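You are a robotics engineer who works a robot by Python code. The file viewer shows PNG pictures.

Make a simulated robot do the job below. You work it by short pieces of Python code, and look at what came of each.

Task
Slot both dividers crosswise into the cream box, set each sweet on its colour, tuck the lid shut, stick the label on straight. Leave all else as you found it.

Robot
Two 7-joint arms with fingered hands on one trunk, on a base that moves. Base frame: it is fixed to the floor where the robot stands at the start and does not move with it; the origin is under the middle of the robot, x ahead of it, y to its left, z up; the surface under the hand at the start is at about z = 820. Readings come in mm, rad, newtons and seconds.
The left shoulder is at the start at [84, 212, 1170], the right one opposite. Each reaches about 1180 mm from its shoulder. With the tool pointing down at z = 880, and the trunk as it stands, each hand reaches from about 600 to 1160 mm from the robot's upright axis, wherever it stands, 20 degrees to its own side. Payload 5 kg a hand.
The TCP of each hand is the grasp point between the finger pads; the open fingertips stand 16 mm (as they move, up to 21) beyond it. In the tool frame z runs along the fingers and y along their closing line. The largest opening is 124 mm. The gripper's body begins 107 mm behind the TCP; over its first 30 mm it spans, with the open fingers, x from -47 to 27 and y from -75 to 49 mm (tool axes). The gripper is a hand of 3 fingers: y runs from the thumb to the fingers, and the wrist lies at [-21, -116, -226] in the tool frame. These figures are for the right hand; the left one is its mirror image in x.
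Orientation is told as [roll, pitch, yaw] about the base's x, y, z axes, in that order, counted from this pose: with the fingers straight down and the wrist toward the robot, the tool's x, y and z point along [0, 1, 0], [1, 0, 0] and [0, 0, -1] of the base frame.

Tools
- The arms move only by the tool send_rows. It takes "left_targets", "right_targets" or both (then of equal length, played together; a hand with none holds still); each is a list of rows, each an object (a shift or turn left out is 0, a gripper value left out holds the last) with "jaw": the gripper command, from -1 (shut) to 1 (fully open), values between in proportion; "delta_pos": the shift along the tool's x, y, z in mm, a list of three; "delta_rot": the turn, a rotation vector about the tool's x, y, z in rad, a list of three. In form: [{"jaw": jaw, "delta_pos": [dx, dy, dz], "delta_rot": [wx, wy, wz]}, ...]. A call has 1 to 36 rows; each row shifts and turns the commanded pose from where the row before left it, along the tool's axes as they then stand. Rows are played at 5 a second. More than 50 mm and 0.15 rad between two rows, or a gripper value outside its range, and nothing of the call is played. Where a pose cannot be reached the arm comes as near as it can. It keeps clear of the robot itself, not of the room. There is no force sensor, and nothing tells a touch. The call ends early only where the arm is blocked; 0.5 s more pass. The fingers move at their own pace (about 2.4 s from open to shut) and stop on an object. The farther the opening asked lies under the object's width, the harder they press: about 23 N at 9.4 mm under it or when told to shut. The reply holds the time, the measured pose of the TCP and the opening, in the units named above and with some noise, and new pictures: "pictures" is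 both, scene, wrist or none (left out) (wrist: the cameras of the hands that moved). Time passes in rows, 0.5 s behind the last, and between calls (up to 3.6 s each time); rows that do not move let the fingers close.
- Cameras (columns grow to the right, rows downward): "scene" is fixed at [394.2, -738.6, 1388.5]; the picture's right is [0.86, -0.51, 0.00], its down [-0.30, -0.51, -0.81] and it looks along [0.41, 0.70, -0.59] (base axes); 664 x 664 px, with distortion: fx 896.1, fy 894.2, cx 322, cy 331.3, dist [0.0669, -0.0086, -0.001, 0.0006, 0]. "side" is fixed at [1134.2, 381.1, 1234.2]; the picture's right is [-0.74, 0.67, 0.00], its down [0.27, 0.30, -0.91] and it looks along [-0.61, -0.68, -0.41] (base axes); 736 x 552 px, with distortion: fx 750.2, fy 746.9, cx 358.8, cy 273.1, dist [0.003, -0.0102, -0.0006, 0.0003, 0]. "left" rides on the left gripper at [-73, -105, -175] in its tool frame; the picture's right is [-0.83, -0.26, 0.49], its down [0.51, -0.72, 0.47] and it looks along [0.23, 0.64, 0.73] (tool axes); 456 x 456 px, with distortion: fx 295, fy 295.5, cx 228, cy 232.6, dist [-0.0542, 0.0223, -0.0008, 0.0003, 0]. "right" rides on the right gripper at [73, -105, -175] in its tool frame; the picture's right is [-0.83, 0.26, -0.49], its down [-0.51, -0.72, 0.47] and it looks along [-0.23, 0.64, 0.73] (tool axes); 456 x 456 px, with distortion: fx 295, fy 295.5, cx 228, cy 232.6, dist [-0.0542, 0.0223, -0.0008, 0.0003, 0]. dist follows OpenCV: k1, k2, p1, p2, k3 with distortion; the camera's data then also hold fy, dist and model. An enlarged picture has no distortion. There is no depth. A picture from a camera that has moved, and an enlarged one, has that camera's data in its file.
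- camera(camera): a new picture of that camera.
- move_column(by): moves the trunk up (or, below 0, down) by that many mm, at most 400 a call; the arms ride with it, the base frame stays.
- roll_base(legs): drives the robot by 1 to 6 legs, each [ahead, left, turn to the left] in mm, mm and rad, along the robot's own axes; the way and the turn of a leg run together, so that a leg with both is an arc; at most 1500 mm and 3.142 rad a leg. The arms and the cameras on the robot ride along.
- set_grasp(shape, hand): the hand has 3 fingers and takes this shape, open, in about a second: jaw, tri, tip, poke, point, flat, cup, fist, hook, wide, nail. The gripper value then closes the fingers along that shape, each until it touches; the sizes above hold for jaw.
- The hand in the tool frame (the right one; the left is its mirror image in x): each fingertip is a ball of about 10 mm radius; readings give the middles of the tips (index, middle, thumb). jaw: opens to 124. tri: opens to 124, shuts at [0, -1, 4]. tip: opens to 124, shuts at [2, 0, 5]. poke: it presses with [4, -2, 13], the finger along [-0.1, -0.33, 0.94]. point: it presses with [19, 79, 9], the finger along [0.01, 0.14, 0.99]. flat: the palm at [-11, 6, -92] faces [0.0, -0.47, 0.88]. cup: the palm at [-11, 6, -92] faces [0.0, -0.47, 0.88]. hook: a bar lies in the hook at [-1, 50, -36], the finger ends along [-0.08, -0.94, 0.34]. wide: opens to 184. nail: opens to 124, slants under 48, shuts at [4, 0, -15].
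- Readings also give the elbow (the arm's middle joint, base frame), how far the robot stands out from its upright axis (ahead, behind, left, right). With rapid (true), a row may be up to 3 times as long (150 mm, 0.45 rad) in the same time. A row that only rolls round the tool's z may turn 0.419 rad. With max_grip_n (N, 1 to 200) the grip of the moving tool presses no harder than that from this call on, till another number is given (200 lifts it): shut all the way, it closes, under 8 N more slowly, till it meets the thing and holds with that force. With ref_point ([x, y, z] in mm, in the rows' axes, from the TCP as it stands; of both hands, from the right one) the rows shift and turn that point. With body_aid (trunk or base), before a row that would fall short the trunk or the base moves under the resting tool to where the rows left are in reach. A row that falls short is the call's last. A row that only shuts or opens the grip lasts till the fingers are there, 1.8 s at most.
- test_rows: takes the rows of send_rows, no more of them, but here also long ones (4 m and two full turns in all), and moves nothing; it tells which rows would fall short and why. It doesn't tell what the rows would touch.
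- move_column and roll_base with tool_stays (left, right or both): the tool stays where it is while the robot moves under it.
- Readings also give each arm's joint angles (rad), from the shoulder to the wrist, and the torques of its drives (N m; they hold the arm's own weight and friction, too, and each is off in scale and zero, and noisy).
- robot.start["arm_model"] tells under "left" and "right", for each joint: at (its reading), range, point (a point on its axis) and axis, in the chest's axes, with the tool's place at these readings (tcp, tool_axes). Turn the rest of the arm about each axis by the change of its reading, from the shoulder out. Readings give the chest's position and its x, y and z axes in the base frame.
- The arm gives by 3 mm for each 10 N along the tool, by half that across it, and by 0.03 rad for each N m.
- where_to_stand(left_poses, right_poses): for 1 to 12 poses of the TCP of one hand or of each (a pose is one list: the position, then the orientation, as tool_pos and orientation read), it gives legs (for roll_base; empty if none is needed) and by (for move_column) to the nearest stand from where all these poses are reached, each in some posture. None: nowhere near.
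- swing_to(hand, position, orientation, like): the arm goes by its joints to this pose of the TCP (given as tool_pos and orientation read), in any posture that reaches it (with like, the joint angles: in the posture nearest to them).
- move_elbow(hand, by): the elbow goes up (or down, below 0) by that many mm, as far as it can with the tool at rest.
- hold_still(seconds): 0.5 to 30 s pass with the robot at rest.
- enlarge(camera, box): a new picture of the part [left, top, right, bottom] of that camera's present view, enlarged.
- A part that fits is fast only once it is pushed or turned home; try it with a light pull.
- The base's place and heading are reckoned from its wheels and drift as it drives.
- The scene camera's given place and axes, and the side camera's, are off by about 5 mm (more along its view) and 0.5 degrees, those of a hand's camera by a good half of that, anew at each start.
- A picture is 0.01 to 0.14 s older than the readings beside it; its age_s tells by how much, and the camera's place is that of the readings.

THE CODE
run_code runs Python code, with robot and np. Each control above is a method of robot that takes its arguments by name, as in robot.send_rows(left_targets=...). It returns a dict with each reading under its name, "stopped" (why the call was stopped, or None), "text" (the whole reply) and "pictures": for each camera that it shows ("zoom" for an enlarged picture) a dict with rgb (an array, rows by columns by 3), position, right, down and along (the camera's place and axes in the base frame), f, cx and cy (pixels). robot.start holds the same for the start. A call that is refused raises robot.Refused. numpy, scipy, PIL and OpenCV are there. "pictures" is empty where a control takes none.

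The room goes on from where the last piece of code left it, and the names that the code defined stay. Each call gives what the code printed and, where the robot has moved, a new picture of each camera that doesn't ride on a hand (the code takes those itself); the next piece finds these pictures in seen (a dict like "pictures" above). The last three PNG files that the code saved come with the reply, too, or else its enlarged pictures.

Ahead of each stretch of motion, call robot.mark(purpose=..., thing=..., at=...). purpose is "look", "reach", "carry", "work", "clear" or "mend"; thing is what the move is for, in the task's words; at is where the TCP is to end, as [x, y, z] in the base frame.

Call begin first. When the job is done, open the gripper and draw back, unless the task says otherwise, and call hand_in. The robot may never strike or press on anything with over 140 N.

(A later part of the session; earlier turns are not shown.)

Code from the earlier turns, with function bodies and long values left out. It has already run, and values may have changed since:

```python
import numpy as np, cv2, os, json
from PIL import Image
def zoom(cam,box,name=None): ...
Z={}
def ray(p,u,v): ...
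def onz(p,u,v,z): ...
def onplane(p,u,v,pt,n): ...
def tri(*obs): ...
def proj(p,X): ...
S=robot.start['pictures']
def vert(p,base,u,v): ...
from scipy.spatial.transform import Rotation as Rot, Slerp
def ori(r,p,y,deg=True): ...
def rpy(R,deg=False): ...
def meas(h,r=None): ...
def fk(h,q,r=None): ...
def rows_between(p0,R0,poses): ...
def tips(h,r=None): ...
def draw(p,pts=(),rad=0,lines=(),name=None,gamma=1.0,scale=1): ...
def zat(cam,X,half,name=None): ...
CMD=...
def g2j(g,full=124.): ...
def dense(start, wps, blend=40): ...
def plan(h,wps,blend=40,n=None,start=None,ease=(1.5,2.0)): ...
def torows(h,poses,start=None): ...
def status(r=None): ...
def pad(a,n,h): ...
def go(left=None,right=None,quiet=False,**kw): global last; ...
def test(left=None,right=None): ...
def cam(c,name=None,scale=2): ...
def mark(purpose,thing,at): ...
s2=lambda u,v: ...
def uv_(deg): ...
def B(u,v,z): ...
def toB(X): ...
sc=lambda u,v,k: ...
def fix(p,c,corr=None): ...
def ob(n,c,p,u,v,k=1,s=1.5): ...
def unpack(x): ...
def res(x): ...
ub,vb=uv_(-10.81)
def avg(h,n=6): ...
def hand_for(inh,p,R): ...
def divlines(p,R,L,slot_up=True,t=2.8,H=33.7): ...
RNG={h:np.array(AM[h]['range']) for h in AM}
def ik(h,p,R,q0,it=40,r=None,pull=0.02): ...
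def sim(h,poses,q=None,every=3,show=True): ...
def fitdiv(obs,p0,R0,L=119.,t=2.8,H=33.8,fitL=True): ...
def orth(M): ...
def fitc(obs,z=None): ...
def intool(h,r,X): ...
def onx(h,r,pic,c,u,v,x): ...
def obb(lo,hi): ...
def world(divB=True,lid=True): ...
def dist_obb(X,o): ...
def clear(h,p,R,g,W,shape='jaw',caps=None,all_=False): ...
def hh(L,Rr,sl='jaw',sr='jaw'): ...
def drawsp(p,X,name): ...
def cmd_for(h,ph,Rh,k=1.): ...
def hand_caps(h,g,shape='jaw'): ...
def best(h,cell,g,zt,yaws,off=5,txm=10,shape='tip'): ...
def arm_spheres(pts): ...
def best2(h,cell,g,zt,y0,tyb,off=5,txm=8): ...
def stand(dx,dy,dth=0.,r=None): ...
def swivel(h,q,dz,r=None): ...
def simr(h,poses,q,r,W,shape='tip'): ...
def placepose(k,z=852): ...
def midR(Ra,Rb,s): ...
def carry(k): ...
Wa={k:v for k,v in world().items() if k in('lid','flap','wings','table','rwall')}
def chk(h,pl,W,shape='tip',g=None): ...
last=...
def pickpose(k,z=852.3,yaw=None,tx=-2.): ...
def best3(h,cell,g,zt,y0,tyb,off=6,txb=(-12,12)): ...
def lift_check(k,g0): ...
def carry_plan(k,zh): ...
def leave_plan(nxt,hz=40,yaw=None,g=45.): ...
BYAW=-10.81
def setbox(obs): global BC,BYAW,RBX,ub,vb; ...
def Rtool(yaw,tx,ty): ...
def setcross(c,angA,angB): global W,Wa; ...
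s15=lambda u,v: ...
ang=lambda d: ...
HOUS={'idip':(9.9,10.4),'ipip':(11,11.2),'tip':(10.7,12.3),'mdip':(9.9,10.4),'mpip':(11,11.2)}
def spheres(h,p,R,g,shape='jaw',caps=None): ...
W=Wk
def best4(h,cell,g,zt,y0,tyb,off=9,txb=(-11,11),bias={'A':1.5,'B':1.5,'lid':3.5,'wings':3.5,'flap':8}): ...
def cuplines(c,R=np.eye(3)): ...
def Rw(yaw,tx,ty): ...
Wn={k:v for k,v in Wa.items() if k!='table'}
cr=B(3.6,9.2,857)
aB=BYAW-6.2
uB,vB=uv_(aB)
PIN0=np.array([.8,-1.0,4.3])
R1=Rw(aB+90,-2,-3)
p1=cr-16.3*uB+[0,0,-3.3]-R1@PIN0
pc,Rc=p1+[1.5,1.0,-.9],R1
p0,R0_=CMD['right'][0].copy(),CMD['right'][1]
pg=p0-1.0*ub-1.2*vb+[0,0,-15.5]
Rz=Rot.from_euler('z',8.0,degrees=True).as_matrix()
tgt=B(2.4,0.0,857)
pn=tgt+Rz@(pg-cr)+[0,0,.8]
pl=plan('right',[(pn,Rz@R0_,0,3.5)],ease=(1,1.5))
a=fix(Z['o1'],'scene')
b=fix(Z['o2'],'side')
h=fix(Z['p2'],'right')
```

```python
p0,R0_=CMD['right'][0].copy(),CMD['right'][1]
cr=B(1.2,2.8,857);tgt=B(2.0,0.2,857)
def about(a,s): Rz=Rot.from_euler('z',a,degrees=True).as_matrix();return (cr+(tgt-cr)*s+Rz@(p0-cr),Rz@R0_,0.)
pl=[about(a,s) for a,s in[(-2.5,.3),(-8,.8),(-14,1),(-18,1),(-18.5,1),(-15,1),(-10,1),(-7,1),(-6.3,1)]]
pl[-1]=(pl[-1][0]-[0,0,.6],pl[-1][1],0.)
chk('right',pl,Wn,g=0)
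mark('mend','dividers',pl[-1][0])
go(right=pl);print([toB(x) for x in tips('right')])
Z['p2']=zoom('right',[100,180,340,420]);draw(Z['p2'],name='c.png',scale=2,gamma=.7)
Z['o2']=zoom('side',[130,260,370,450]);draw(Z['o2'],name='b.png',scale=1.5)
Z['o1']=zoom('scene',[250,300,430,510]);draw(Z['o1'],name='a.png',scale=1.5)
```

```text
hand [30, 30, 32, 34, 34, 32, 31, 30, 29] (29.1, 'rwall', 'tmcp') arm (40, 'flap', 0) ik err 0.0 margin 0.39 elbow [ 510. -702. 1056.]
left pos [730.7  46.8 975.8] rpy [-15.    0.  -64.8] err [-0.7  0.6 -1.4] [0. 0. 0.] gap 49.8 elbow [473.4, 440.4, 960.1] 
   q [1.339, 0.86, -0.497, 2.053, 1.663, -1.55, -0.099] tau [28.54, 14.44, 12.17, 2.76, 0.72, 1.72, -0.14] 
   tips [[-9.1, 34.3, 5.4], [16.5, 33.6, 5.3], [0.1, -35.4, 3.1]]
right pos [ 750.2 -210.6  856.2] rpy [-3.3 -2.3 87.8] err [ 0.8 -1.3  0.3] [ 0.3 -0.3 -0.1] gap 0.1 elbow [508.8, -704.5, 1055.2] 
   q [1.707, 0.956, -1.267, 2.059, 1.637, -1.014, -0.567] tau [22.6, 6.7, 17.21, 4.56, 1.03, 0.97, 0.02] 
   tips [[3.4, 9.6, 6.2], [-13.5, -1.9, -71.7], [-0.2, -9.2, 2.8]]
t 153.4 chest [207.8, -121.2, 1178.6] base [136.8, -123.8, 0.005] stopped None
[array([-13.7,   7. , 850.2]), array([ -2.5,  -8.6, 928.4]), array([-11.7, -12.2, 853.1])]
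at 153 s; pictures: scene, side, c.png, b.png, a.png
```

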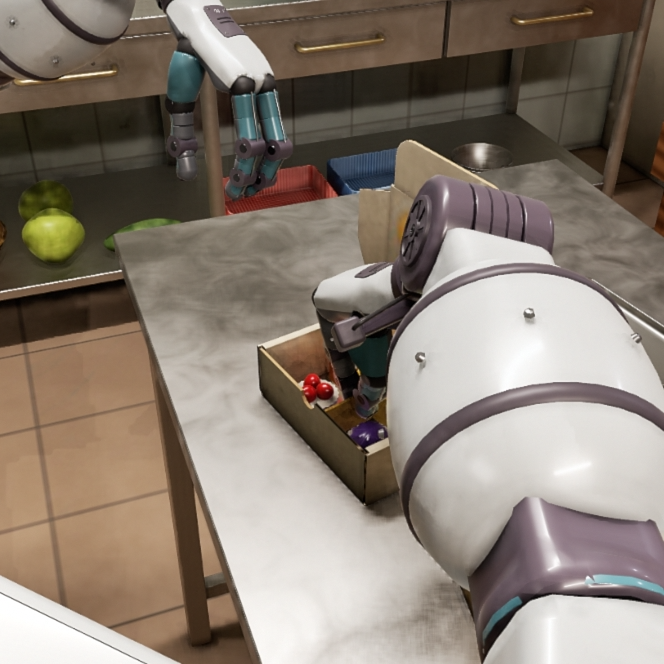

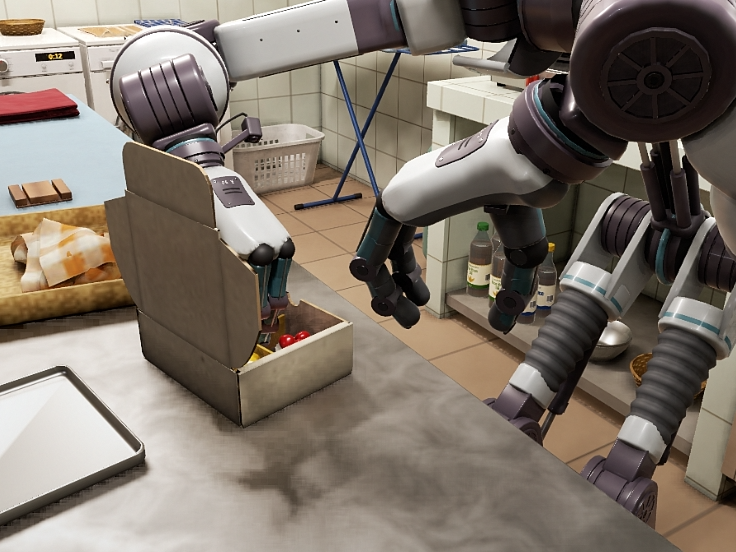

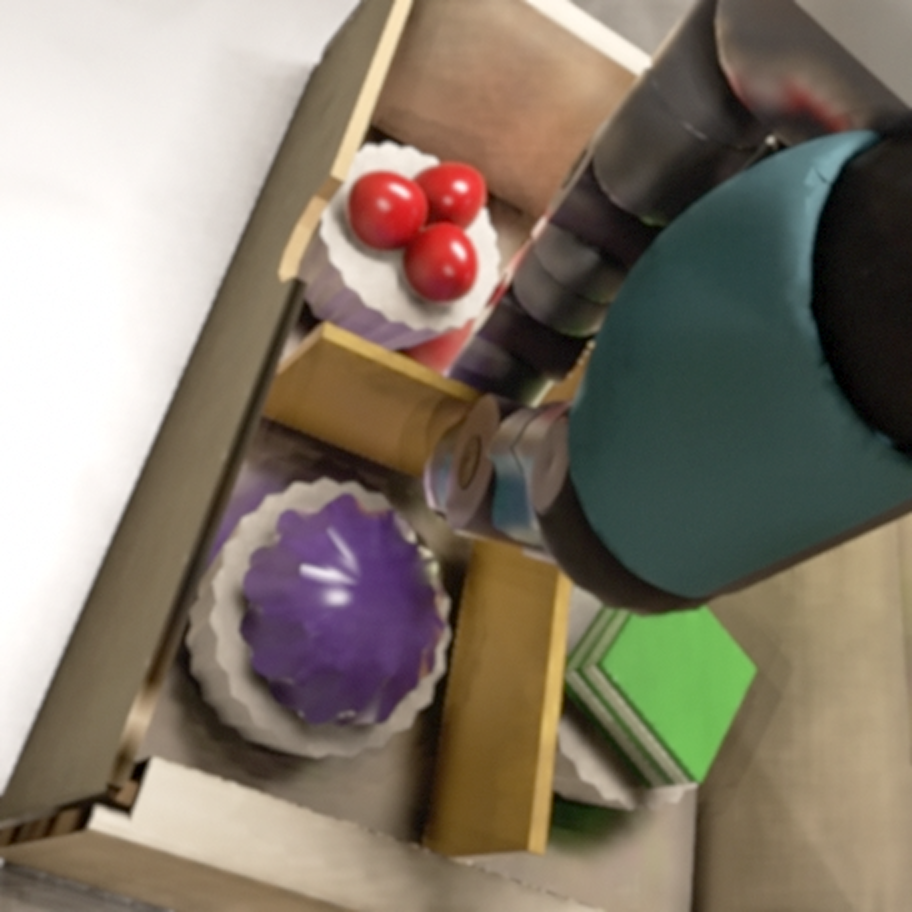

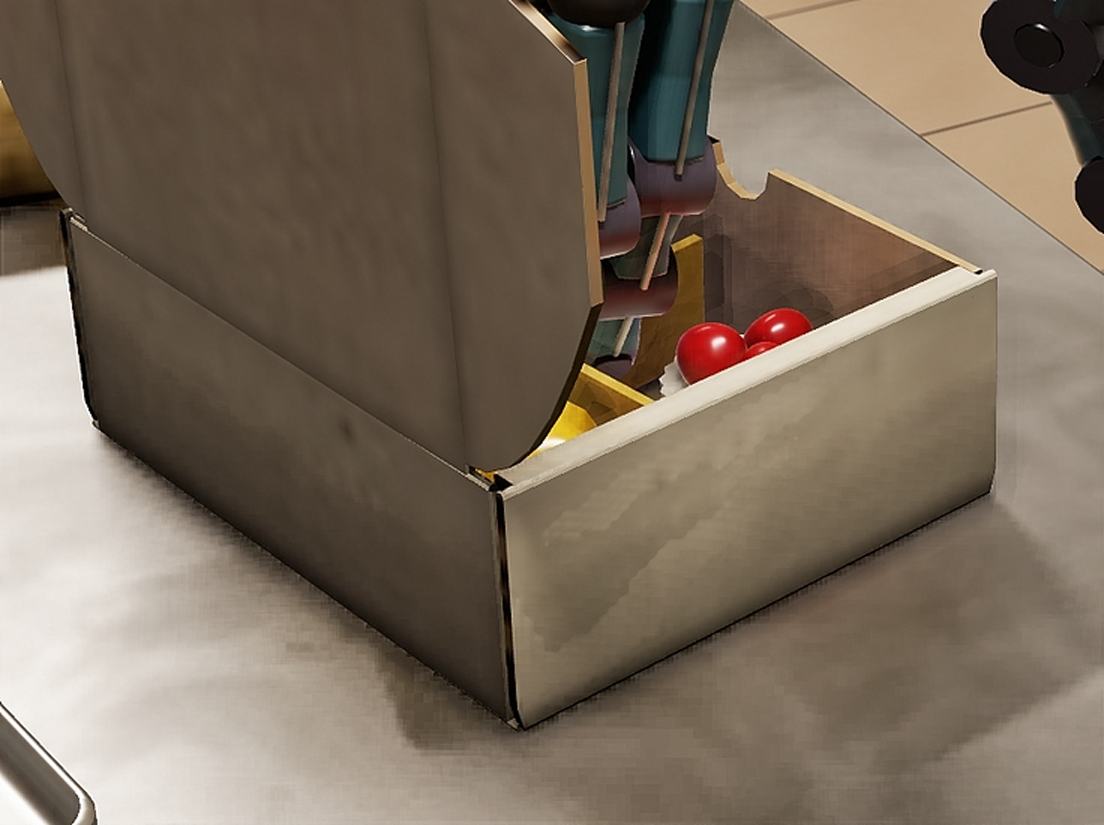

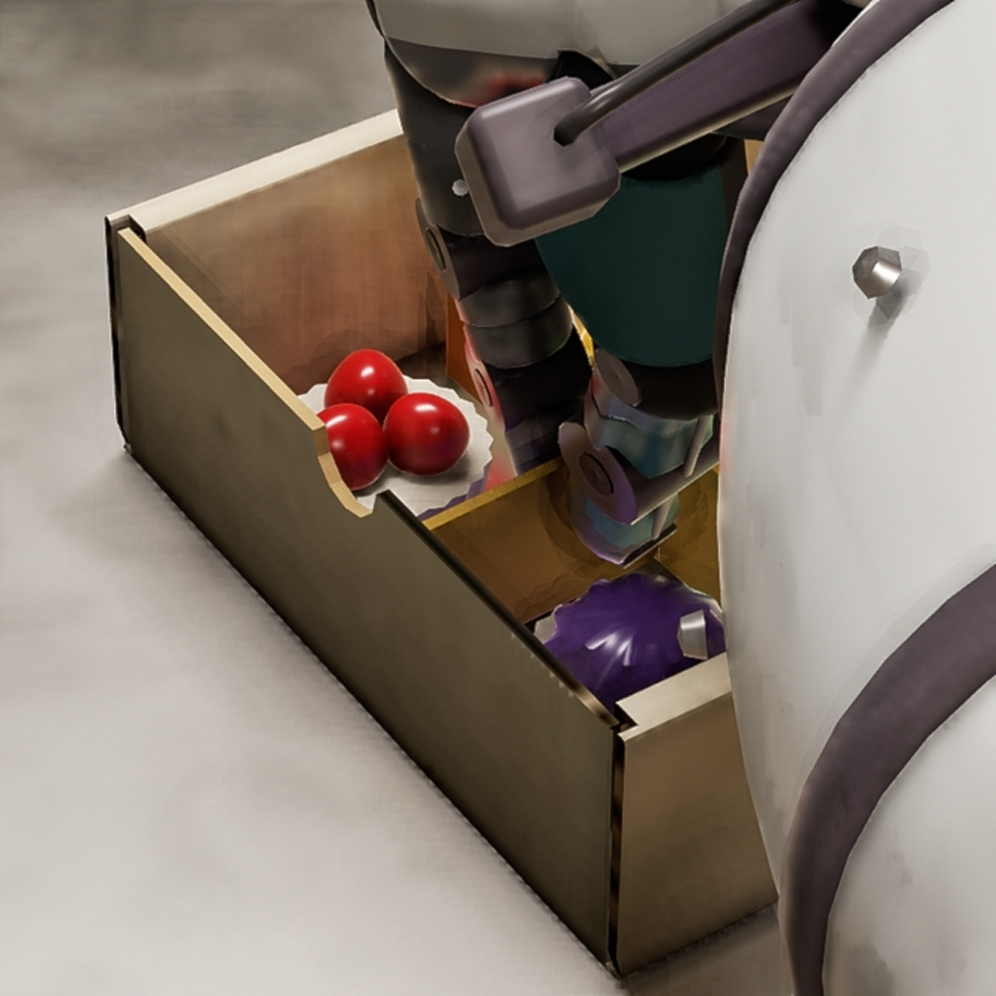

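```python
a=fix(Z['o1'],'scene');b=fix(Z['o2'],'side');h=fix(Z['p2'],'right')
print('hand: FR',toB(onz(h,*s2(88,830),880.4)),'inner FR',toB(onz(h,*s2(150,758),880.4)),'notch',toB(onz(h,*s2(344,181),879.7)),toB(onz(h,*s2(294,277),879.7)))
print('hand: B',[toB(onz(h,*s2(u,v),857)) for u,v in[(327,328),(470,397)]],'A',[toB(onz(h,*s2(u,v),857)) for u,v in[(537,852),(565,580)]],'A bottom end',toB(onz(h,*s2(423,846),823)))
print('scene: B',[toB(onz(a,*s15(u,v),857)) for u,v in[(426,524),(555,464)]])
print('side: B front',toB(onz(b,*s15(698,237),857)),'A',[toB(onz(b,*s15(u,v),857)) for u,v in[(584,367),(650,402)]])
X,e=tri((b,*s15(698,237)),(h,*s2(327,328)));print('B front top',toB(X),e)
```

```text
hand: FR [-70.3 -90.5 880.4] inner FR [-66.4 -81.8 880.4] notch [-67.9  10.8 879.7] [-70.2 -11.6 879.7]
hand: B [array([-55.2,  -2.7, 857. ]), array([-23.5,  -1.9, 857. ])] A [array([  5.9, -72.2, 857. ]), array([  4. , -27.9, 857. ])] A bottom end [  4.2 -70.  823. ]
scene: B [array([-53. ,  -1.1, 857. ]), array([-22.5,   0. , 857. ])]
side: B front [-60.2  -9.5 857. ] A [array([  1.3,  24. , 857. ]), array([  0.3,  47.6, 857. ])]
B front top [-56.3  -4.7 860.2] [0.1, 0.1]
at 153 s; pictures: none, as the robot has not moved
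```

```python
import inspect
status()
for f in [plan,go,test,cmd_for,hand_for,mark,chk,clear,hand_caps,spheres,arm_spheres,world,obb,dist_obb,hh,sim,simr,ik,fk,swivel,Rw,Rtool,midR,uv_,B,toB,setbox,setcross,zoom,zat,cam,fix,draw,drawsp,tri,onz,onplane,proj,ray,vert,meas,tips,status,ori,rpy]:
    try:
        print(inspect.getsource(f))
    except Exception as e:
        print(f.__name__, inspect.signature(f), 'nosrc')
```

```text
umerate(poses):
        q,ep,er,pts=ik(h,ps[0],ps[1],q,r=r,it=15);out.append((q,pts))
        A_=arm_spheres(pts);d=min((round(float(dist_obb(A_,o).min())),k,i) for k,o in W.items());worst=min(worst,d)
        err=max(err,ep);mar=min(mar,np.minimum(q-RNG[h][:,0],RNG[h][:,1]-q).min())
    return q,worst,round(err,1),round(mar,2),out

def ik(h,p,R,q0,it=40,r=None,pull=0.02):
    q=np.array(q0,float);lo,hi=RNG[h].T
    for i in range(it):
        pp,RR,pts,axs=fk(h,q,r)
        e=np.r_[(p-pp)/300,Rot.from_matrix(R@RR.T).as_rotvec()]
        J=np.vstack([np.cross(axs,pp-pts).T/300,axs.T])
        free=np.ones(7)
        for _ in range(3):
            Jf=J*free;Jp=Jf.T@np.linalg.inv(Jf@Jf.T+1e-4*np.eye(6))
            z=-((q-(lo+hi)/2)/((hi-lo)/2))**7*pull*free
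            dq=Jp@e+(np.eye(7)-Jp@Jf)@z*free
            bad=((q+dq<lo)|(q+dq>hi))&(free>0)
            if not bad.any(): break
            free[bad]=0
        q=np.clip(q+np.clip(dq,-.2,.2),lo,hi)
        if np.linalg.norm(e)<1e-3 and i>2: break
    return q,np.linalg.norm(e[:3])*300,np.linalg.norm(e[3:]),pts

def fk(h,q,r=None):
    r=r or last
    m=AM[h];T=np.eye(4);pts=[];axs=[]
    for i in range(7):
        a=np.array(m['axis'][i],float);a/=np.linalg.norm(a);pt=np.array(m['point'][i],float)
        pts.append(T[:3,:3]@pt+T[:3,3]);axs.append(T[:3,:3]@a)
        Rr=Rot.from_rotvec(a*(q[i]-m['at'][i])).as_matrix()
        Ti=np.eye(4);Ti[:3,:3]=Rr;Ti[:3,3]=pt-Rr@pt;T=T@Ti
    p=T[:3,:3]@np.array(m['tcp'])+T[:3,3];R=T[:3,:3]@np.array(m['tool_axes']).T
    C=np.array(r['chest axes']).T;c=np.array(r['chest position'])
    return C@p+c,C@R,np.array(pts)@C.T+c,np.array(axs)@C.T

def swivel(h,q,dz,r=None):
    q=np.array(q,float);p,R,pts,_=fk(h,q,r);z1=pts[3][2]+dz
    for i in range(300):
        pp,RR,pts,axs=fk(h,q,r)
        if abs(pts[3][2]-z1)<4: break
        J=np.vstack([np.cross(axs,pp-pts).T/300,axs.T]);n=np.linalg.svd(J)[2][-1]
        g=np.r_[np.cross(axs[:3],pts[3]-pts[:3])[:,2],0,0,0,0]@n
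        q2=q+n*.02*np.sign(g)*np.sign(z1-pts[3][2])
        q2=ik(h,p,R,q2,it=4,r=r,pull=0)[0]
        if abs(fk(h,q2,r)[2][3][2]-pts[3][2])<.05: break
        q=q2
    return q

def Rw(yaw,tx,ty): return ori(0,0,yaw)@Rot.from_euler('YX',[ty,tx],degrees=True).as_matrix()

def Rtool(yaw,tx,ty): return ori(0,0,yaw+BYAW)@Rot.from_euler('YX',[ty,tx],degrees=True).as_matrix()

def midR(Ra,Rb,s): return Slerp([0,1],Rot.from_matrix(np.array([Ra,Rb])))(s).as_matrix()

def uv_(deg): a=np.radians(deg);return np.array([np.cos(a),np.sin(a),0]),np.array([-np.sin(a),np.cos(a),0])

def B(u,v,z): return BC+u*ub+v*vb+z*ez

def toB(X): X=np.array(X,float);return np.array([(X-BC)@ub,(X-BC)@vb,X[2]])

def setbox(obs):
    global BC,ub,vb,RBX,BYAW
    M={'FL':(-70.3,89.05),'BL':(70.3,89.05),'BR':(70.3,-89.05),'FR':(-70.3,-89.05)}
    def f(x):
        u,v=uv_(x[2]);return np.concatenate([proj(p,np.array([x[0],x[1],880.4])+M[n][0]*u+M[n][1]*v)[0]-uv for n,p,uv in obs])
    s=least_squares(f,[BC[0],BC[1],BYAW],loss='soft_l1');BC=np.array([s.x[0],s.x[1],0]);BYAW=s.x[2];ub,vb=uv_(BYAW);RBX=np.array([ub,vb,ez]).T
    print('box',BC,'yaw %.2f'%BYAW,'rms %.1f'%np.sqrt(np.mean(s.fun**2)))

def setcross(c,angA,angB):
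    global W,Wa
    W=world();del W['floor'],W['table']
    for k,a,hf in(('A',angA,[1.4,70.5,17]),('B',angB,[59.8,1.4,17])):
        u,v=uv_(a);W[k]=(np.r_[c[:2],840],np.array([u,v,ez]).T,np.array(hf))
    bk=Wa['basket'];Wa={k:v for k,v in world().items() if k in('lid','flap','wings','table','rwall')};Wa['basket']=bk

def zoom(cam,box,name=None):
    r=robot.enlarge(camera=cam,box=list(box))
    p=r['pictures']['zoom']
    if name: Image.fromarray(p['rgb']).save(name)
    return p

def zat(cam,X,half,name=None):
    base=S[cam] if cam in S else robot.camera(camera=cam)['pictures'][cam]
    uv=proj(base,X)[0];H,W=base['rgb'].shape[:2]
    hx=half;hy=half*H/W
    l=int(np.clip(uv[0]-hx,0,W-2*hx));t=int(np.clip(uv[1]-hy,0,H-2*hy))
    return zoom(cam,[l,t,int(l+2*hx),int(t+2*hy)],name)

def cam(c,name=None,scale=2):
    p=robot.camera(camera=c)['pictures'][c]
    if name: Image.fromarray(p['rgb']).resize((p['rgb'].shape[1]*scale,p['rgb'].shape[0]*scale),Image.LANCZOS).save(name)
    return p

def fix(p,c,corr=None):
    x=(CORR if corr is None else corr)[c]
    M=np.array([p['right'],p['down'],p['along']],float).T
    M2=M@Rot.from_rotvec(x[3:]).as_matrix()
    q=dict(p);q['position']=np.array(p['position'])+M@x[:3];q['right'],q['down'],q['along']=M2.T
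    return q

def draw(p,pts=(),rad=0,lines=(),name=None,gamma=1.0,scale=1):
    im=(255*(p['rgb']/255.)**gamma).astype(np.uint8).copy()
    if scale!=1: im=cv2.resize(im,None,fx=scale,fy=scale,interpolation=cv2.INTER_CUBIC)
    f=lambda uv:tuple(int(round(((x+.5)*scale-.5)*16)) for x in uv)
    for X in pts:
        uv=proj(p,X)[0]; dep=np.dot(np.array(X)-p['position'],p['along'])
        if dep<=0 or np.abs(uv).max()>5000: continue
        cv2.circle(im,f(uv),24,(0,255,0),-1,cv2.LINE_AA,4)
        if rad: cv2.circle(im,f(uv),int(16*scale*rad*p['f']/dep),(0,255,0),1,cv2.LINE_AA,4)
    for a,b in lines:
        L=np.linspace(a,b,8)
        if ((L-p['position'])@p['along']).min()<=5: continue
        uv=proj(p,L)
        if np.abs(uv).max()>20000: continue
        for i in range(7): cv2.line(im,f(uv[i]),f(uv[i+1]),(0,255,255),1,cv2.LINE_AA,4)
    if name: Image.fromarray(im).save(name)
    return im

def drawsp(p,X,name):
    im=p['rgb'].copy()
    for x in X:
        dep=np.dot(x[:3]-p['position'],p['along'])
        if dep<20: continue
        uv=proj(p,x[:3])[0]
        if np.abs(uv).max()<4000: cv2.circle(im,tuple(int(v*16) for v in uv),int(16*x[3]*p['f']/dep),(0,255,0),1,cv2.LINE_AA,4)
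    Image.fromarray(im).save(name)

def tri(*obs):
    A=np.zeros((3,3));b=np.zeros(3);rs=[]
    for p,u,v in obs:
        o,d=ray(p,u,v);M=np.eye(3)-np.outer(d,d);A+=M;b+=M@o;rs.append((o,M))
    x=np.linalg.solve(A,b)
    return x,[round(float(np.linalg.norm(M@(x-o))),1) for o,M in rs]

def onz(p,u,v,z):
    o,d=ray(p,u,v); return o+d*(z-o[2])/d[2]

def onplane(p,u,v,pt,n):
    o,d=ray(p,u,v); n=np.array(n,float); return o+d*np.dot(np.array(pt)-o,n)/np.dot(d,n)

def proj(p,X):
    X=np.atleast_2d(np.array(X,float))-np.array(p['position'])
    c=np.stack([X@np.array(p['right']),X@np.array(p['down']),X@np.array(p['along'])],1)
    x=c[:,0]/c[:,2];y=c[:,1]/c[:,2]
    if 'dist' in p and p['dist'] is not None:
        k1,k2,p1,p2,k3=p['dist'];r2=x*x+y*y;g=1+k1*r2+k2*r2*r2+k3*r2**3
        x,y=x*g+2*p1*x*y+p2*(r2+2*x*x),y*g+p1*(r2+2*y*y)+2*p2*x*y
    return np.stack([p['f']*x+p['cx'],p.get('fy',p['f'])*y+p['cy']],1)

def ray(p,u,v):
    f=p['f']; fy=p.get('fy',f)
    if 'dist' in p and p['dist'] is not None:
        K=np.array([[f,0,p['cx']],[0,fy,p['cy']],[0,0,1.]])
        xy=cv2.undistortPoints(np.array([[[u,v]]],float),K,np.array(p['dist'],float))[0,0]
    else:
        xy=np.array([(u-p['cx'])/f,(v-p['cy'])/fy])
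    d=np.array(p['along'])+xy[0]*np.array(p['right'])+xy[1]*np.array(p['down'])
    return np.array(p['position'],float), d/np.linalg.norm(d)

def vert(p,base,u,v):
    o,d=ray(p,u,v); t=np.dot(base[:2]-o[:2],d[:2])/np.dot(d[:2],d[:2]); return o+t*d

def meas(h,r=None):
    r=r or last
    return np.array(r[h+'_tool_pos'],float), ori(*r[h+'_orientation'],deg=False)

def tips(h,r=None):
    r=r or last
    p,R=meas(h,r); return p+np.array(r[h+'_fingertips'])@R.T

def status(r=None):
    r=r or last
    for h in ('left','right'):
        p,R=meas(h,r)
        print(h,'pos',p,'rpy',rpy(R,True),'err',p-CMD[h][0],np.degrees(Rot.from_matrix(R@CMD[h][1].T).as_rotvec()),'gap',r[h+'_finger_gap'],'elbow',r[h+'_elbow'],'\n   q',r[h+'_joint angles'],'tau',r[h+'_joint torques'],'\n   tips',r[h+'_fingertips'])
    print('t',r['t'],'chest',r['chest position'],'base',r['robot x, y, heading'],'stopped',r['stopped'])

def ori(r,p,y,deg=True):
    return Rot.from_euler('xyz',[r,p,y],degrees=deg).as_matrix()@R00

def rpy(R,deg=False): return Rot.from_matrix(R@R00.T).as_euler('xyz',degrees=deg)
at 153 s; pictures: none, as the robot has not moved
```

```python
status()
ps=cam('scene','sc.png',1);pd=cam('side','sd.png',1);pr=cam('right','r.png',2)
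```

```text
left pos [730.7  46.8 975.8] rpy [-15.    0.  -64.8] err [-0.7  0.6 -1.4] [0. 0. 0.] gap 49.8 elbow [473.4, 440.4, 960.1] 
   q [1.339, 0.86, -0.497, 2.053, 1.663, -1.55, -0.099] tau [28.54, 14.44, 12.17, 2.76, 0.72, 1.72, -0.14] 
   tips [[-9.1, 34.3, 5.4], [16.5, 33.6, 5.3], [0.1, -35.4, 3.1]]
right pos [ 750.2 -210.6  856.2] rpy [-3.3 -2.3 87.8] err [ 0.8 -1.3  0.3] [ 0.3 -0.3 -0.1] gap 0.1 elbow [508.8, -704.5, 1055.2] 
   q [1.707, 0.956, -1.267, 2.059, 1.637, -1.014, -0.567] tau [22.6, 6.7, 17.21, 4.56, 1.03, 0.97, 0.02] 
   tips [[3.4, 9.6, 6.2], [-13.5, -1.9, -71.7], [-0.2, -9.2, 2.8]]
t 153.4 chest [207.8, -121.2, 1178.6] base [136.8, -123.8, 0.005] stopped None
at 153 s; pictures: sc.png, sd.png, r.png
```

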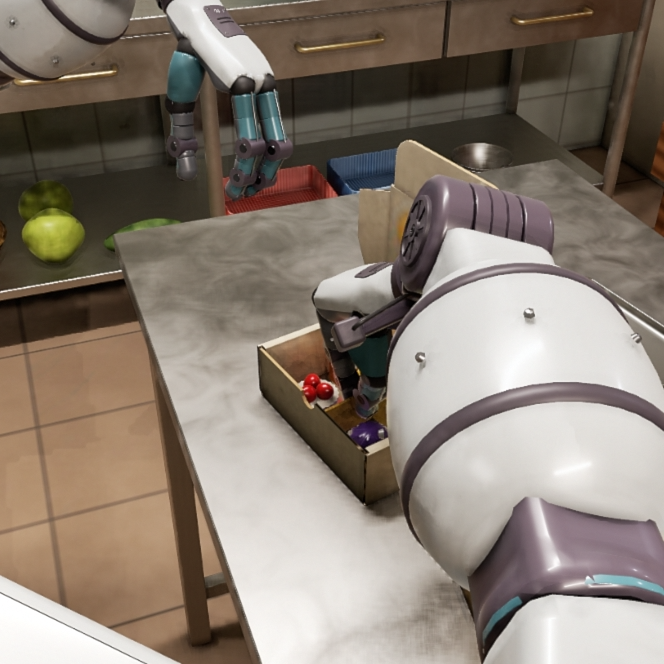

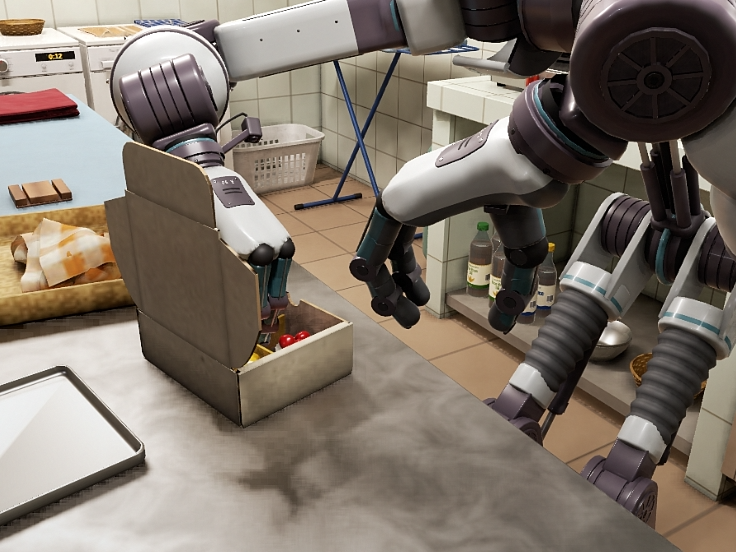

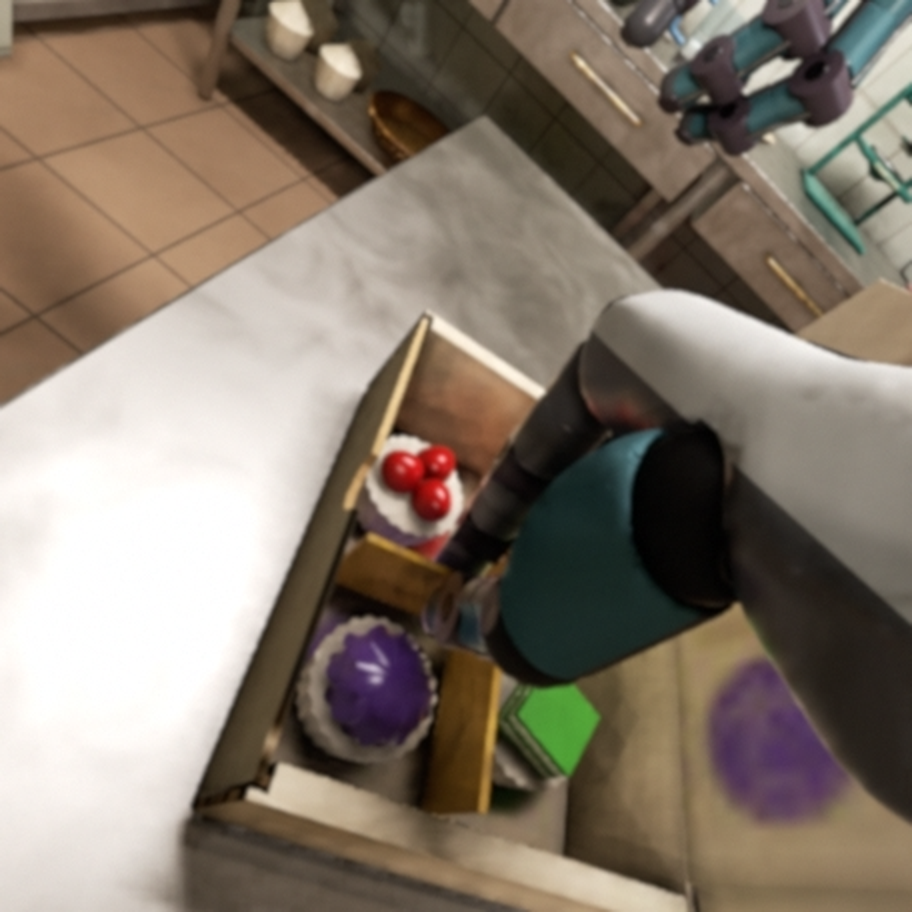

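```python
print(list(Z.keys()));print(list(S.keys()))
im=S['scene']['rgb'];Image.fromarray(im[120:520,220:620]).resize((1000,1000),Image.LANCZOS).save('a.png')
Image.fromarray(Z['lab']['rgb']).resize((912,912),Image.LANCZOS).save('b.png')
```

```text
['div', 'lab', 'box', 'sbox', 'tray', 'rbox', 's1', 's2', 's3', 'd1', 'd2', 'd3', 'r2', 'dv', 'r3', 'dv1', 'dv2', 'rk1', 'h1', 'b1', 'rk2', 'a1', 'a2', 'a3', 'a4', 'a5', 'a6', 'a7', 'a8', 'a9', 'h2', 'A1', 'A2', 'h3', 'H1', 'H2', 'H3', 'H4', 't1', 't2', 't3', 'H5', 'H6', 'i1', 'i2', 'i3', 'i4', 'i5', 'i6', 'i7', 'i8', 'i9', 'j1', 'j2', 'j3', 'k1', 'k2', 'm1', 'm2', 'm3', 'n1', 'n2', 'n3', 'n4', 'n5', 'n6', 'n7', 'o1', 'o2', 'o3', 'o4', 'p1', 'p2']
['scene', 'right', 'left', 'side']
at 153 s; pictures: a.png, b.png
```

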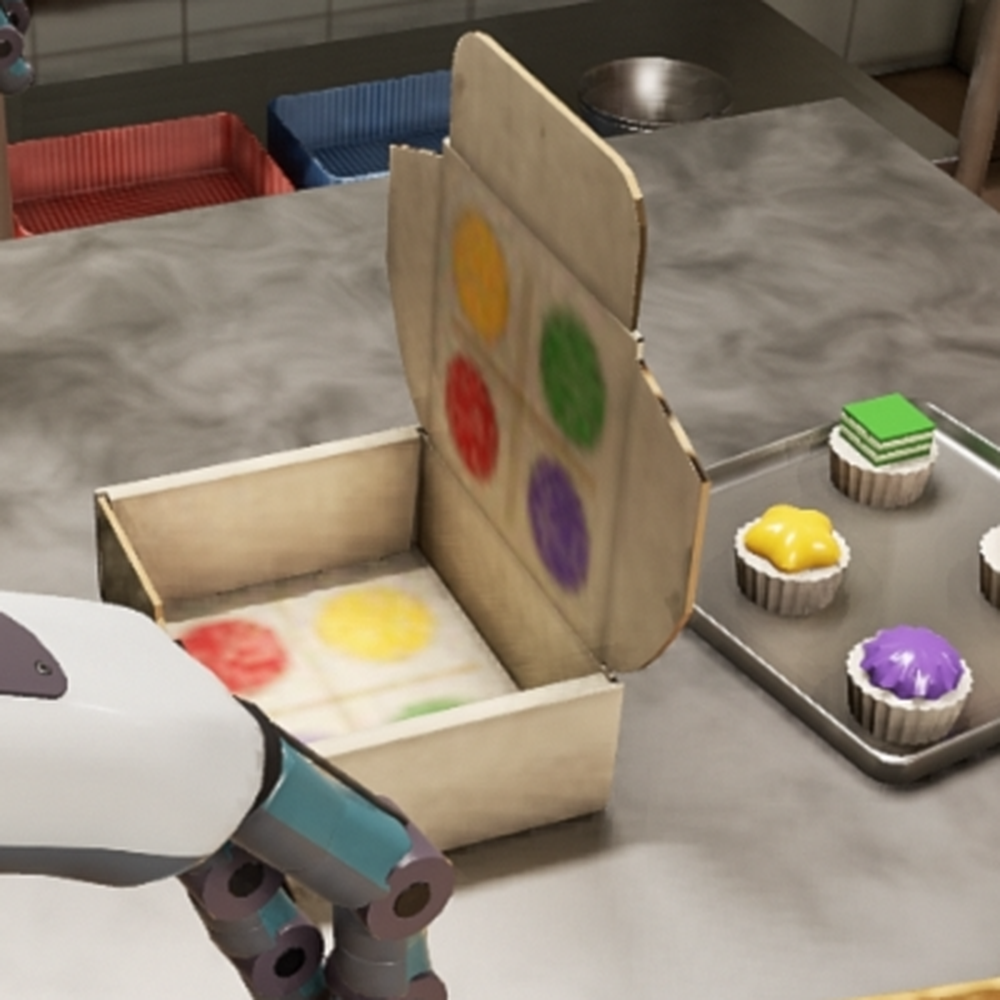

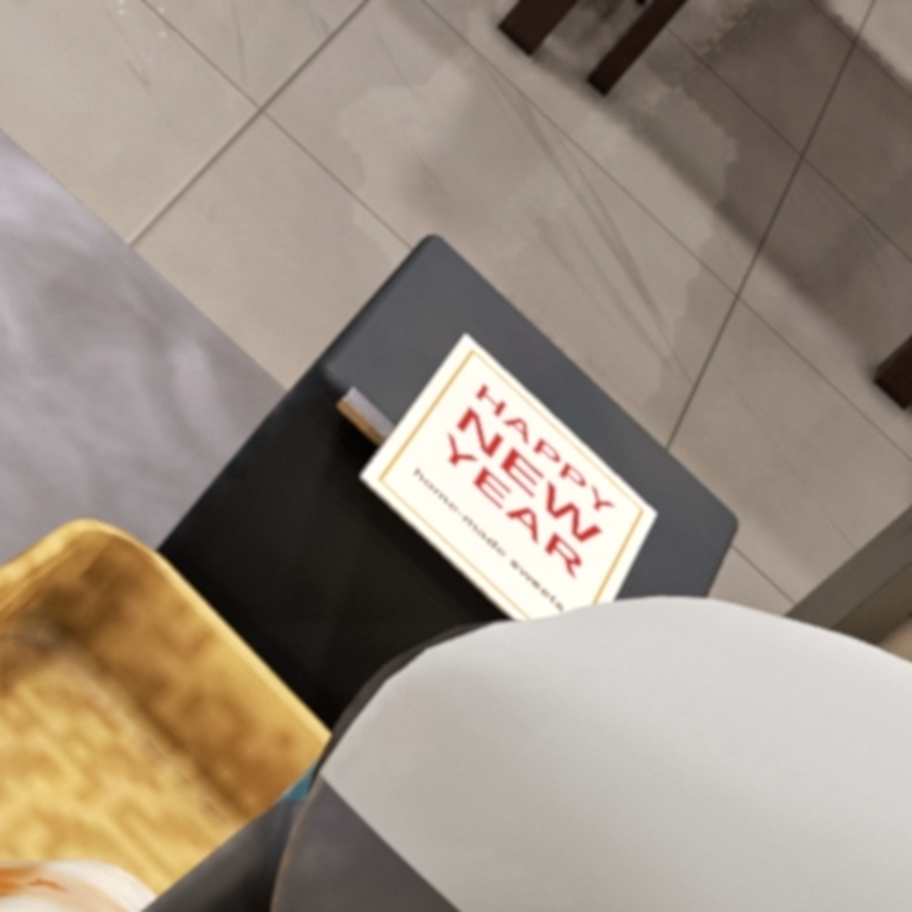

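```python
for g in (0,20,40,60):
    print(g,[(n,a.round().tolist(),b.round().tolist(),r) for n,a,b,r in hand_caps('right',g,'jaw') if n[0] in 'tim'])
print([(n,a.round().tolist(),b.round().tolist(),r) for n,a,b,r in hand_caps('right',0,'jaw') if n[0] not in 'tim'])
print(HOUS);print(RNG)
for h in('left','right'):
    p,R,pts,axs=fk(h,last[h+'_joint angles']);print(h,pts.round(),np.linalg.norm(pts[3]-pts[1]),np.linalg.norm(pts[5]-pts[3]),np.linalg.norm(pts[5]-pts[1]))
Z['L0']=fix(zat('side',B(70,0,940),135),'side')
def lidpts(al,phR=0,phL=0,fl=0,H=(68.9,880.4)):
    a=np.radians(al);es=np.array([-np.cos(a),0,np.sin(a)]);en=np.array([-np.sin(a),0,-np.cos(a)]);ev=np.array([0,1.,0]);H=np.array([H[0],0,H[1]])
    return H,es,en,ev
WING=np.array([(3,0),(5,10),(12,25),(22,36),(38,45),(57,49),(110,49),(127,0)],float)
FLAP=np.array([(-74,0),(-74,35),(-70,46),(-59,50),(59,50),(70,46),(74,35),(74,0)],float)
LL=135.;LW=77.
def outline(al,phR=0,phL=0,fl=0):
    H,es,en,ev=lidpts(al);out=[]
    out.append([H-LW*ev,H+LW*ev,H+LW*ev+LL*es,H-LW*ev+LL*es])
    for sg,ph in((-1,phR),(1,phL)):
        ph=np.radians(ph);ew=sg*ev*np.cos(ph)+en*np.sin(ph);out.append([H+sg*LW*ev+s*es+w*ew for s,w in WING])
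    f=np.radians(fl);ed=es*np.cos(f)+en*np.sin(f);out.append([H+LL*es+v*ev+d*ed for v,d in FLAP])
    return [(B(*P[i]),B(*P[(i+1)%len(P)])) for P in out for i in range(len(P))]
def boxlines():
    c=[(-70.3,89),(70.3,89),(70.3,-89),(-70.3,-89)]
    return [(B(*c[i],880.4),B(*c[(i+1)%4],880.4)) for i in range(4)]+[(B(*x,820),B(*x,880.4)) for x in c]
draw(Z['L0'],lines=outline(90.5)+boxlines(),name='a.png',gamma=.7,scale=1.5);print(Z['L0']['rgb'].shape)
```

```text
0 [('itip', [8.0, 9.0, 5.0], [9.0, 18.0, -11.0], 10.3), ('idip', [9.0, 18.0, -11.0], [9.0, 18.0, -11.0], 12), ('imid', [9.0, 18.0, -11.0], [12.0, 31.0, -41.0], 10), ('ipip', [12.0, 31.0, -41.0], [12.0, 31.0, -41.0], 13), ('iprox', [12.0, 31.0, -41.0], [12.0, 20.0, -80.0], 12.5), ('ttip', [0.0, -10.0, 3.0], [1.0, -23.0, -17.0], 11), ('tip', [1.0, -23.0, -17.0], [1.0, -23.0, -17.0], 13), ('tmid', [1.0, -23.0, -17.0], [3.0, -39.0, -56.0], 11), ('tmcp', [3.0, -39.0, -56.0], [3.0, -39.0, -56.0], 15), ('tprox', [3.0, -42.0, -68.0], [3.0, -48.0, -108.0], 20), ('mtip', [-16.0, 9.0, 4.0], [-16.0, 27.0, -5.0], 10.3), ('mdip', [-16.0, 27.0, -5.0], [-16.0, 27.0, -5.0], 12), ('mmid', [-16.0, 27.0, -5.0], [-16.0, 45.0, -35.0], 10), ('mpip', [-16.0, 45.0, -35.0], [-16.0, 45.0, -35.0], 13), ('mprox', [-16.0, 45.0, -35.0], [-22.0, 38.0, -82.0], 12.5)]
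20 [('itip', [8.0, 19.0, 5.0], [9.0, 27.0, -12.0], 10.3), ('idip', [9.0, 27.0, -12.0], [9.0, 27.0, -12.0], 12), ('imid', [9.0, 27.0, -12.0], [11.0, 37.0, -42.0], 10), ('ipip', [11.0, 37.0, -42.0], [11.0, 37.0, -42.0], 13), ('iprox', [11.0, 37.0, -42.0], [12.0, 20.0, -80.0], 12.5), ('ttip', [0.0, -20.0, 3.0], [1.0, -32.0, -18.0], 11), ('tip', [1.0, -32.0, -18.0], [1.0, -32.0, -18.0], 13), ('tmid', [1.0, -32.0, -18.0], [2.0, -44.0, -57.0], 11), ('tmcp', [2.0, -44.0, -57.0], [2.0, -44.0, -57.0], 15), ('tprox', [2.0, -47.0, -69.0], [3.0, -48.0, -108.0], 20), ('mtip', [-16.0, 19.0, 4.0], [-16.0, 37.0, -5.0], 10.3), ('mdip', [-16.0, 37.0, -5.0], [-16.0, 37.0, -5.0], 12), ('mmid', [-16.0, 37.0, -5.0], [-16.0, 53.0, -36.0], 10), ('mpip', [-16.0, 53.0, -36.0], [-16.0, 53.0, -36.0], 13), ('mprox', [-16.0, 53.0, -36.0], [-22.0, 38.0, -82.0], 12.5)]
40 [('itip', [8.0, 29.0, 5.0], [9.0, 35.0, -12.0], 10.3), ('idip', [9.0, 35.0, -12.0], [9.0, 35.0, -12.0], 12), ('imid', [9.0, 35.0, -12.0], [11.0, 41.0, -42.0], 10), ('ipip', [11.0, 41.0, -42.0], [11.0, 41.0, -42.0], 13), ('iprox', [11.0, 41.0, -42.0], [12.0, 20.0, -80.0], 12.5), ('ttip', [0.0, -30.0, 3.0], [1.0, -40.0, -18.0], 11), ('tip', [1.0, -40.0, -18.0], [1.0, -40.0, -18.0], 13), ('tmid', [1.0, -40.0, -18.0], [2.0, -47.0, -57.0], 11), ('tmcp', [2.0, -47.0, -57.0], [2.0, -47.0, -57.0], 15), ('tprox', [2.0, -50.0, -69.0], [3.0, -48.0, -108.0], 20), ('mtip', [-16.0, 29.0, 4.0], [-16.0, 46.0, -6.0], 10.3), ('mdip', [-16.0, 46.0, -6.0], [-16.0, 46.0, -6.0], 12), ('mmid', [-16.0, 46.0, -6.0], [-16.0, 60.0, -38.0], 10), ('mpip', [-16.0, 60.0, -38.0], [-16.0, 60.0, -38.0], 13), ('mprox', [-16.0, 60.0, -38.0], [-22.0, 38.0, -82.0], 12.5)]
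60 [('itip', [8.0, 39.0, 5.0], [9.0, 42.0, -12.0], 10.3), ('idip', [9.0, 42.0, -12.0], [9.0, 42.0, -12.0], 12), ('imid', [9.0, 42.0, -12.0], [11.0, 44.0, -42.0], 10), ('ipip', [11.0, 44.0, -42.0], [11.0, 44.0, -42.0], 13), ('iprox', [11.0, 44.0, -42.0], [12.0, 20.0, -80.0], 12.5), ('ttip', [0.0, -40.0, 3.0], [1.0, -47.0, -19.0], 11), ('tip', [1.0, -47.0, -19.0], [1.0, -47.0, -19.0], 13), ('tmid', [1.0, -47.0, -19.0], [1.0, -49.0, -58.0], 11), ('tmcp', [1.0, -49.0, -58.0], [1.0, -49.0, -58.0], 15), ('tprox', [1.0, -52.0, -70.0], [3.0, -48.0, -108.0], 20), ('mtip', [-16.0, 39.0, 4.0], [-16.0, 54.0, -7.0], 10.3), ('mdip', [-16.0, 54.0, -7.0], [-16.0, 54.0, -7.0], 12), ('mmid', [-16.0, 54.0, -7.0], [-17.0, 63.0, -40.0], 10), ('mpip', [-17.0, 63.0, -40.0], [-17.0, 63.0, -40.0], 13), ('mprox', [-17.0, 63.0, -40.0], [-22.0, 38.0, -82.0], 12.5)]
[('palm1', [8.0, 17.0, -94.0], [-8.0, -40.0, -146.0], 19), ('palm2', [-21.0, 29.0, -92.0], [-24.0, -36.0, -146.0], 19), ('flange', [-21.0, -62.0, -154.0], [-21.0, -85.0, -185.0], 34), ('wrist', [-21.0, -116.0, -226.0], [-21.0, -149.0, -270.0], 58), ('cam', [75.0, -110.0, -181.0], [78.0, -119.0, -191.0], 20), ('stalk', [75.0, -110.0, -181.0], [5.0, -68.0, -160.0], 8)]
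{'idip': (9.9, 10.4), 'ipip': (11, 11.2), 'tip': (10.7, 12.3), 'mdip': (9.9, 10.4), 'mpip': (11, 11.2)}
{'left': array([[-1.2,  3. ],
       [-0.4,  2.6],
       [-2.6,  2.6],
       [ 0. ,  2.5],
       [-2.9,  2.9],
       [-2. ,  2. ],
       [-3. ,  3. ]]), 'right': array([[-1.2,  3. ],
       [-0.4,  2.6],
       [-2.6,  2.6],
       [ 0. ,  2.5],
       [-2.9,  2.9],
       [-2. ,  2. ],
       [-3. ,  3. ]])}
left [[ 224.    7. 1168.]
 [ 224.   91. 1168.]
 [ 290.  200. 1102.]
 [ 474.  443.  960.]
 [ 584.  373. 1027.]
 [ 754.  186. 1188.]
 [ 758.  151. 1146.]] 479.71484875166027 443.0999515819024 538.706580042571
right [[ 225. -249. 1168.]
 [ 225. -333. 1168.]
 [ 301. -450. 1134.]
 [ 509. -703. 1054.]
 [ 608. -596. 1056.]
 [ 754. -335. 1077.]
 [ 758. -300. 1034.]] 479.7617288787513 443.096727323179 536.4996524408407
(550, 736, 3)
at 153 s; pictures: a.png
```

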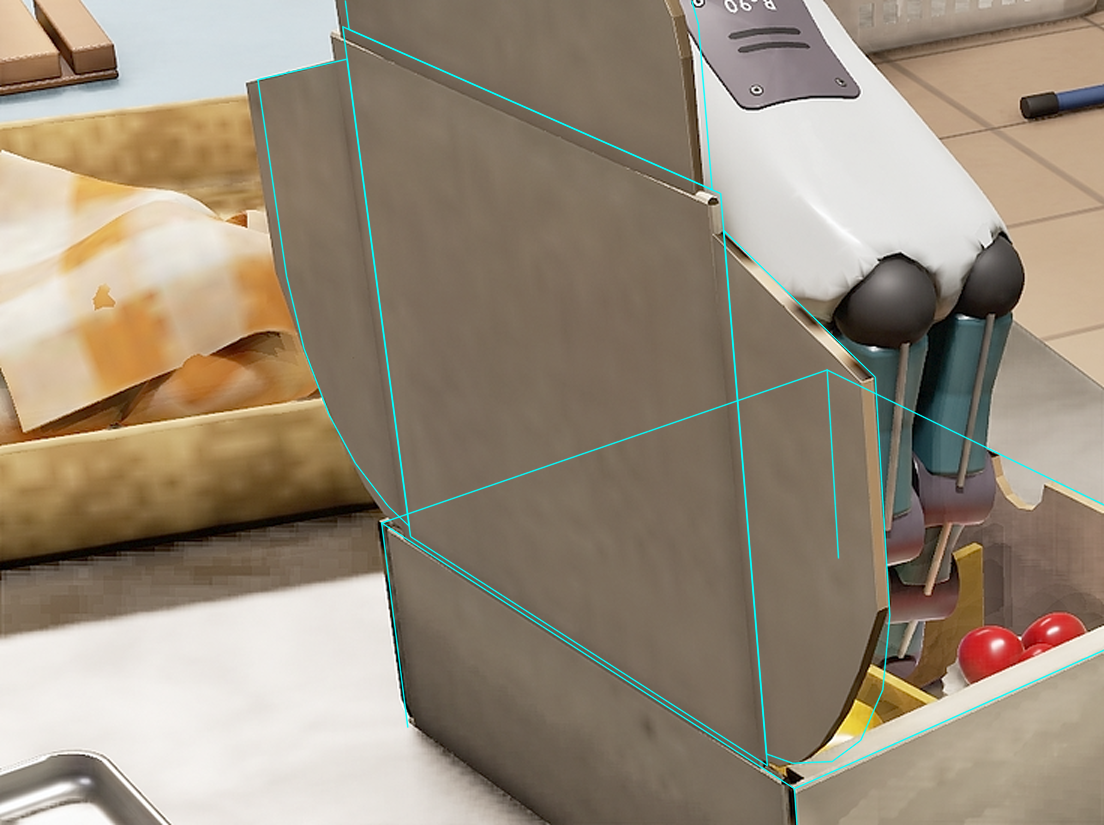

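```python
p=Z['L0']
def q_(x,y,u0=72.): 
    X=onplane(p,(x+.5)/1.5-.5,(y+.5)/1.5-.5,B(u0,0,900),ub);b=toB(X);return (round(b[2]-880.4,1),round(b[1],1))
print('left wing outer face',[q_(*x) for x in [(724,240),(866,382),(877,610),(860,667),(838,722),(815,752),(790,762),(770,764)]])
print('right wing',[q_(*x) for x in [(335,60),(247,83),(275,265),(292,335),(322,405),(358,470),(385,508)]])
print('lid top',q_(709,205),q_(332,36))
z=fix(zat('side',B(70,90,905),45),'side');Z['L1']=z;draw(z,lines=outline(91)+boxlines(),name='a.png',gamma=.6,scale=1.5)
z=fix(zat('side',B(70,80,1010),45),'side');Z['L2']=z;draw(z,lines=outline(91)+boxlines(),name='b.png',gamma=.6,scale=1.5)
```

```text
left wing outer face [(np.float64(126.2), np.float64(80.1)), (np.float64(109.5), np.float64(126.0)), (np.float64(58.9), np.float64(125.5)), (np.float64(42.9), np.float64(118.5)), (np.float64(26.0), np.float64(109.5)), (np.float64(14.8), np.float64(100.4)), (np.float64(8.1), np.float64(90.7)), (np.float64(4.2), np.float64(82.9))]
right wing [(np.float64(126.6), np.float64(-78.9)), (np.float64(109.1), np.float64(-127.5)), (np.float64(60.7), np.float64(-125.9)), (np.float64(42.6), np.float64(-121.6)), (np.float64(26.7), np.float64(-109.9)), (np.float64(13.5), np.float64(-94.6)), (np.float64(7.1), np.float64(-82.4))]
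lid top (np.float64(132.5), np.float64(75.6)) (np.float64(132.6), np.float64(-78.9))
at 153 s; pictures: a.png, b.png
```

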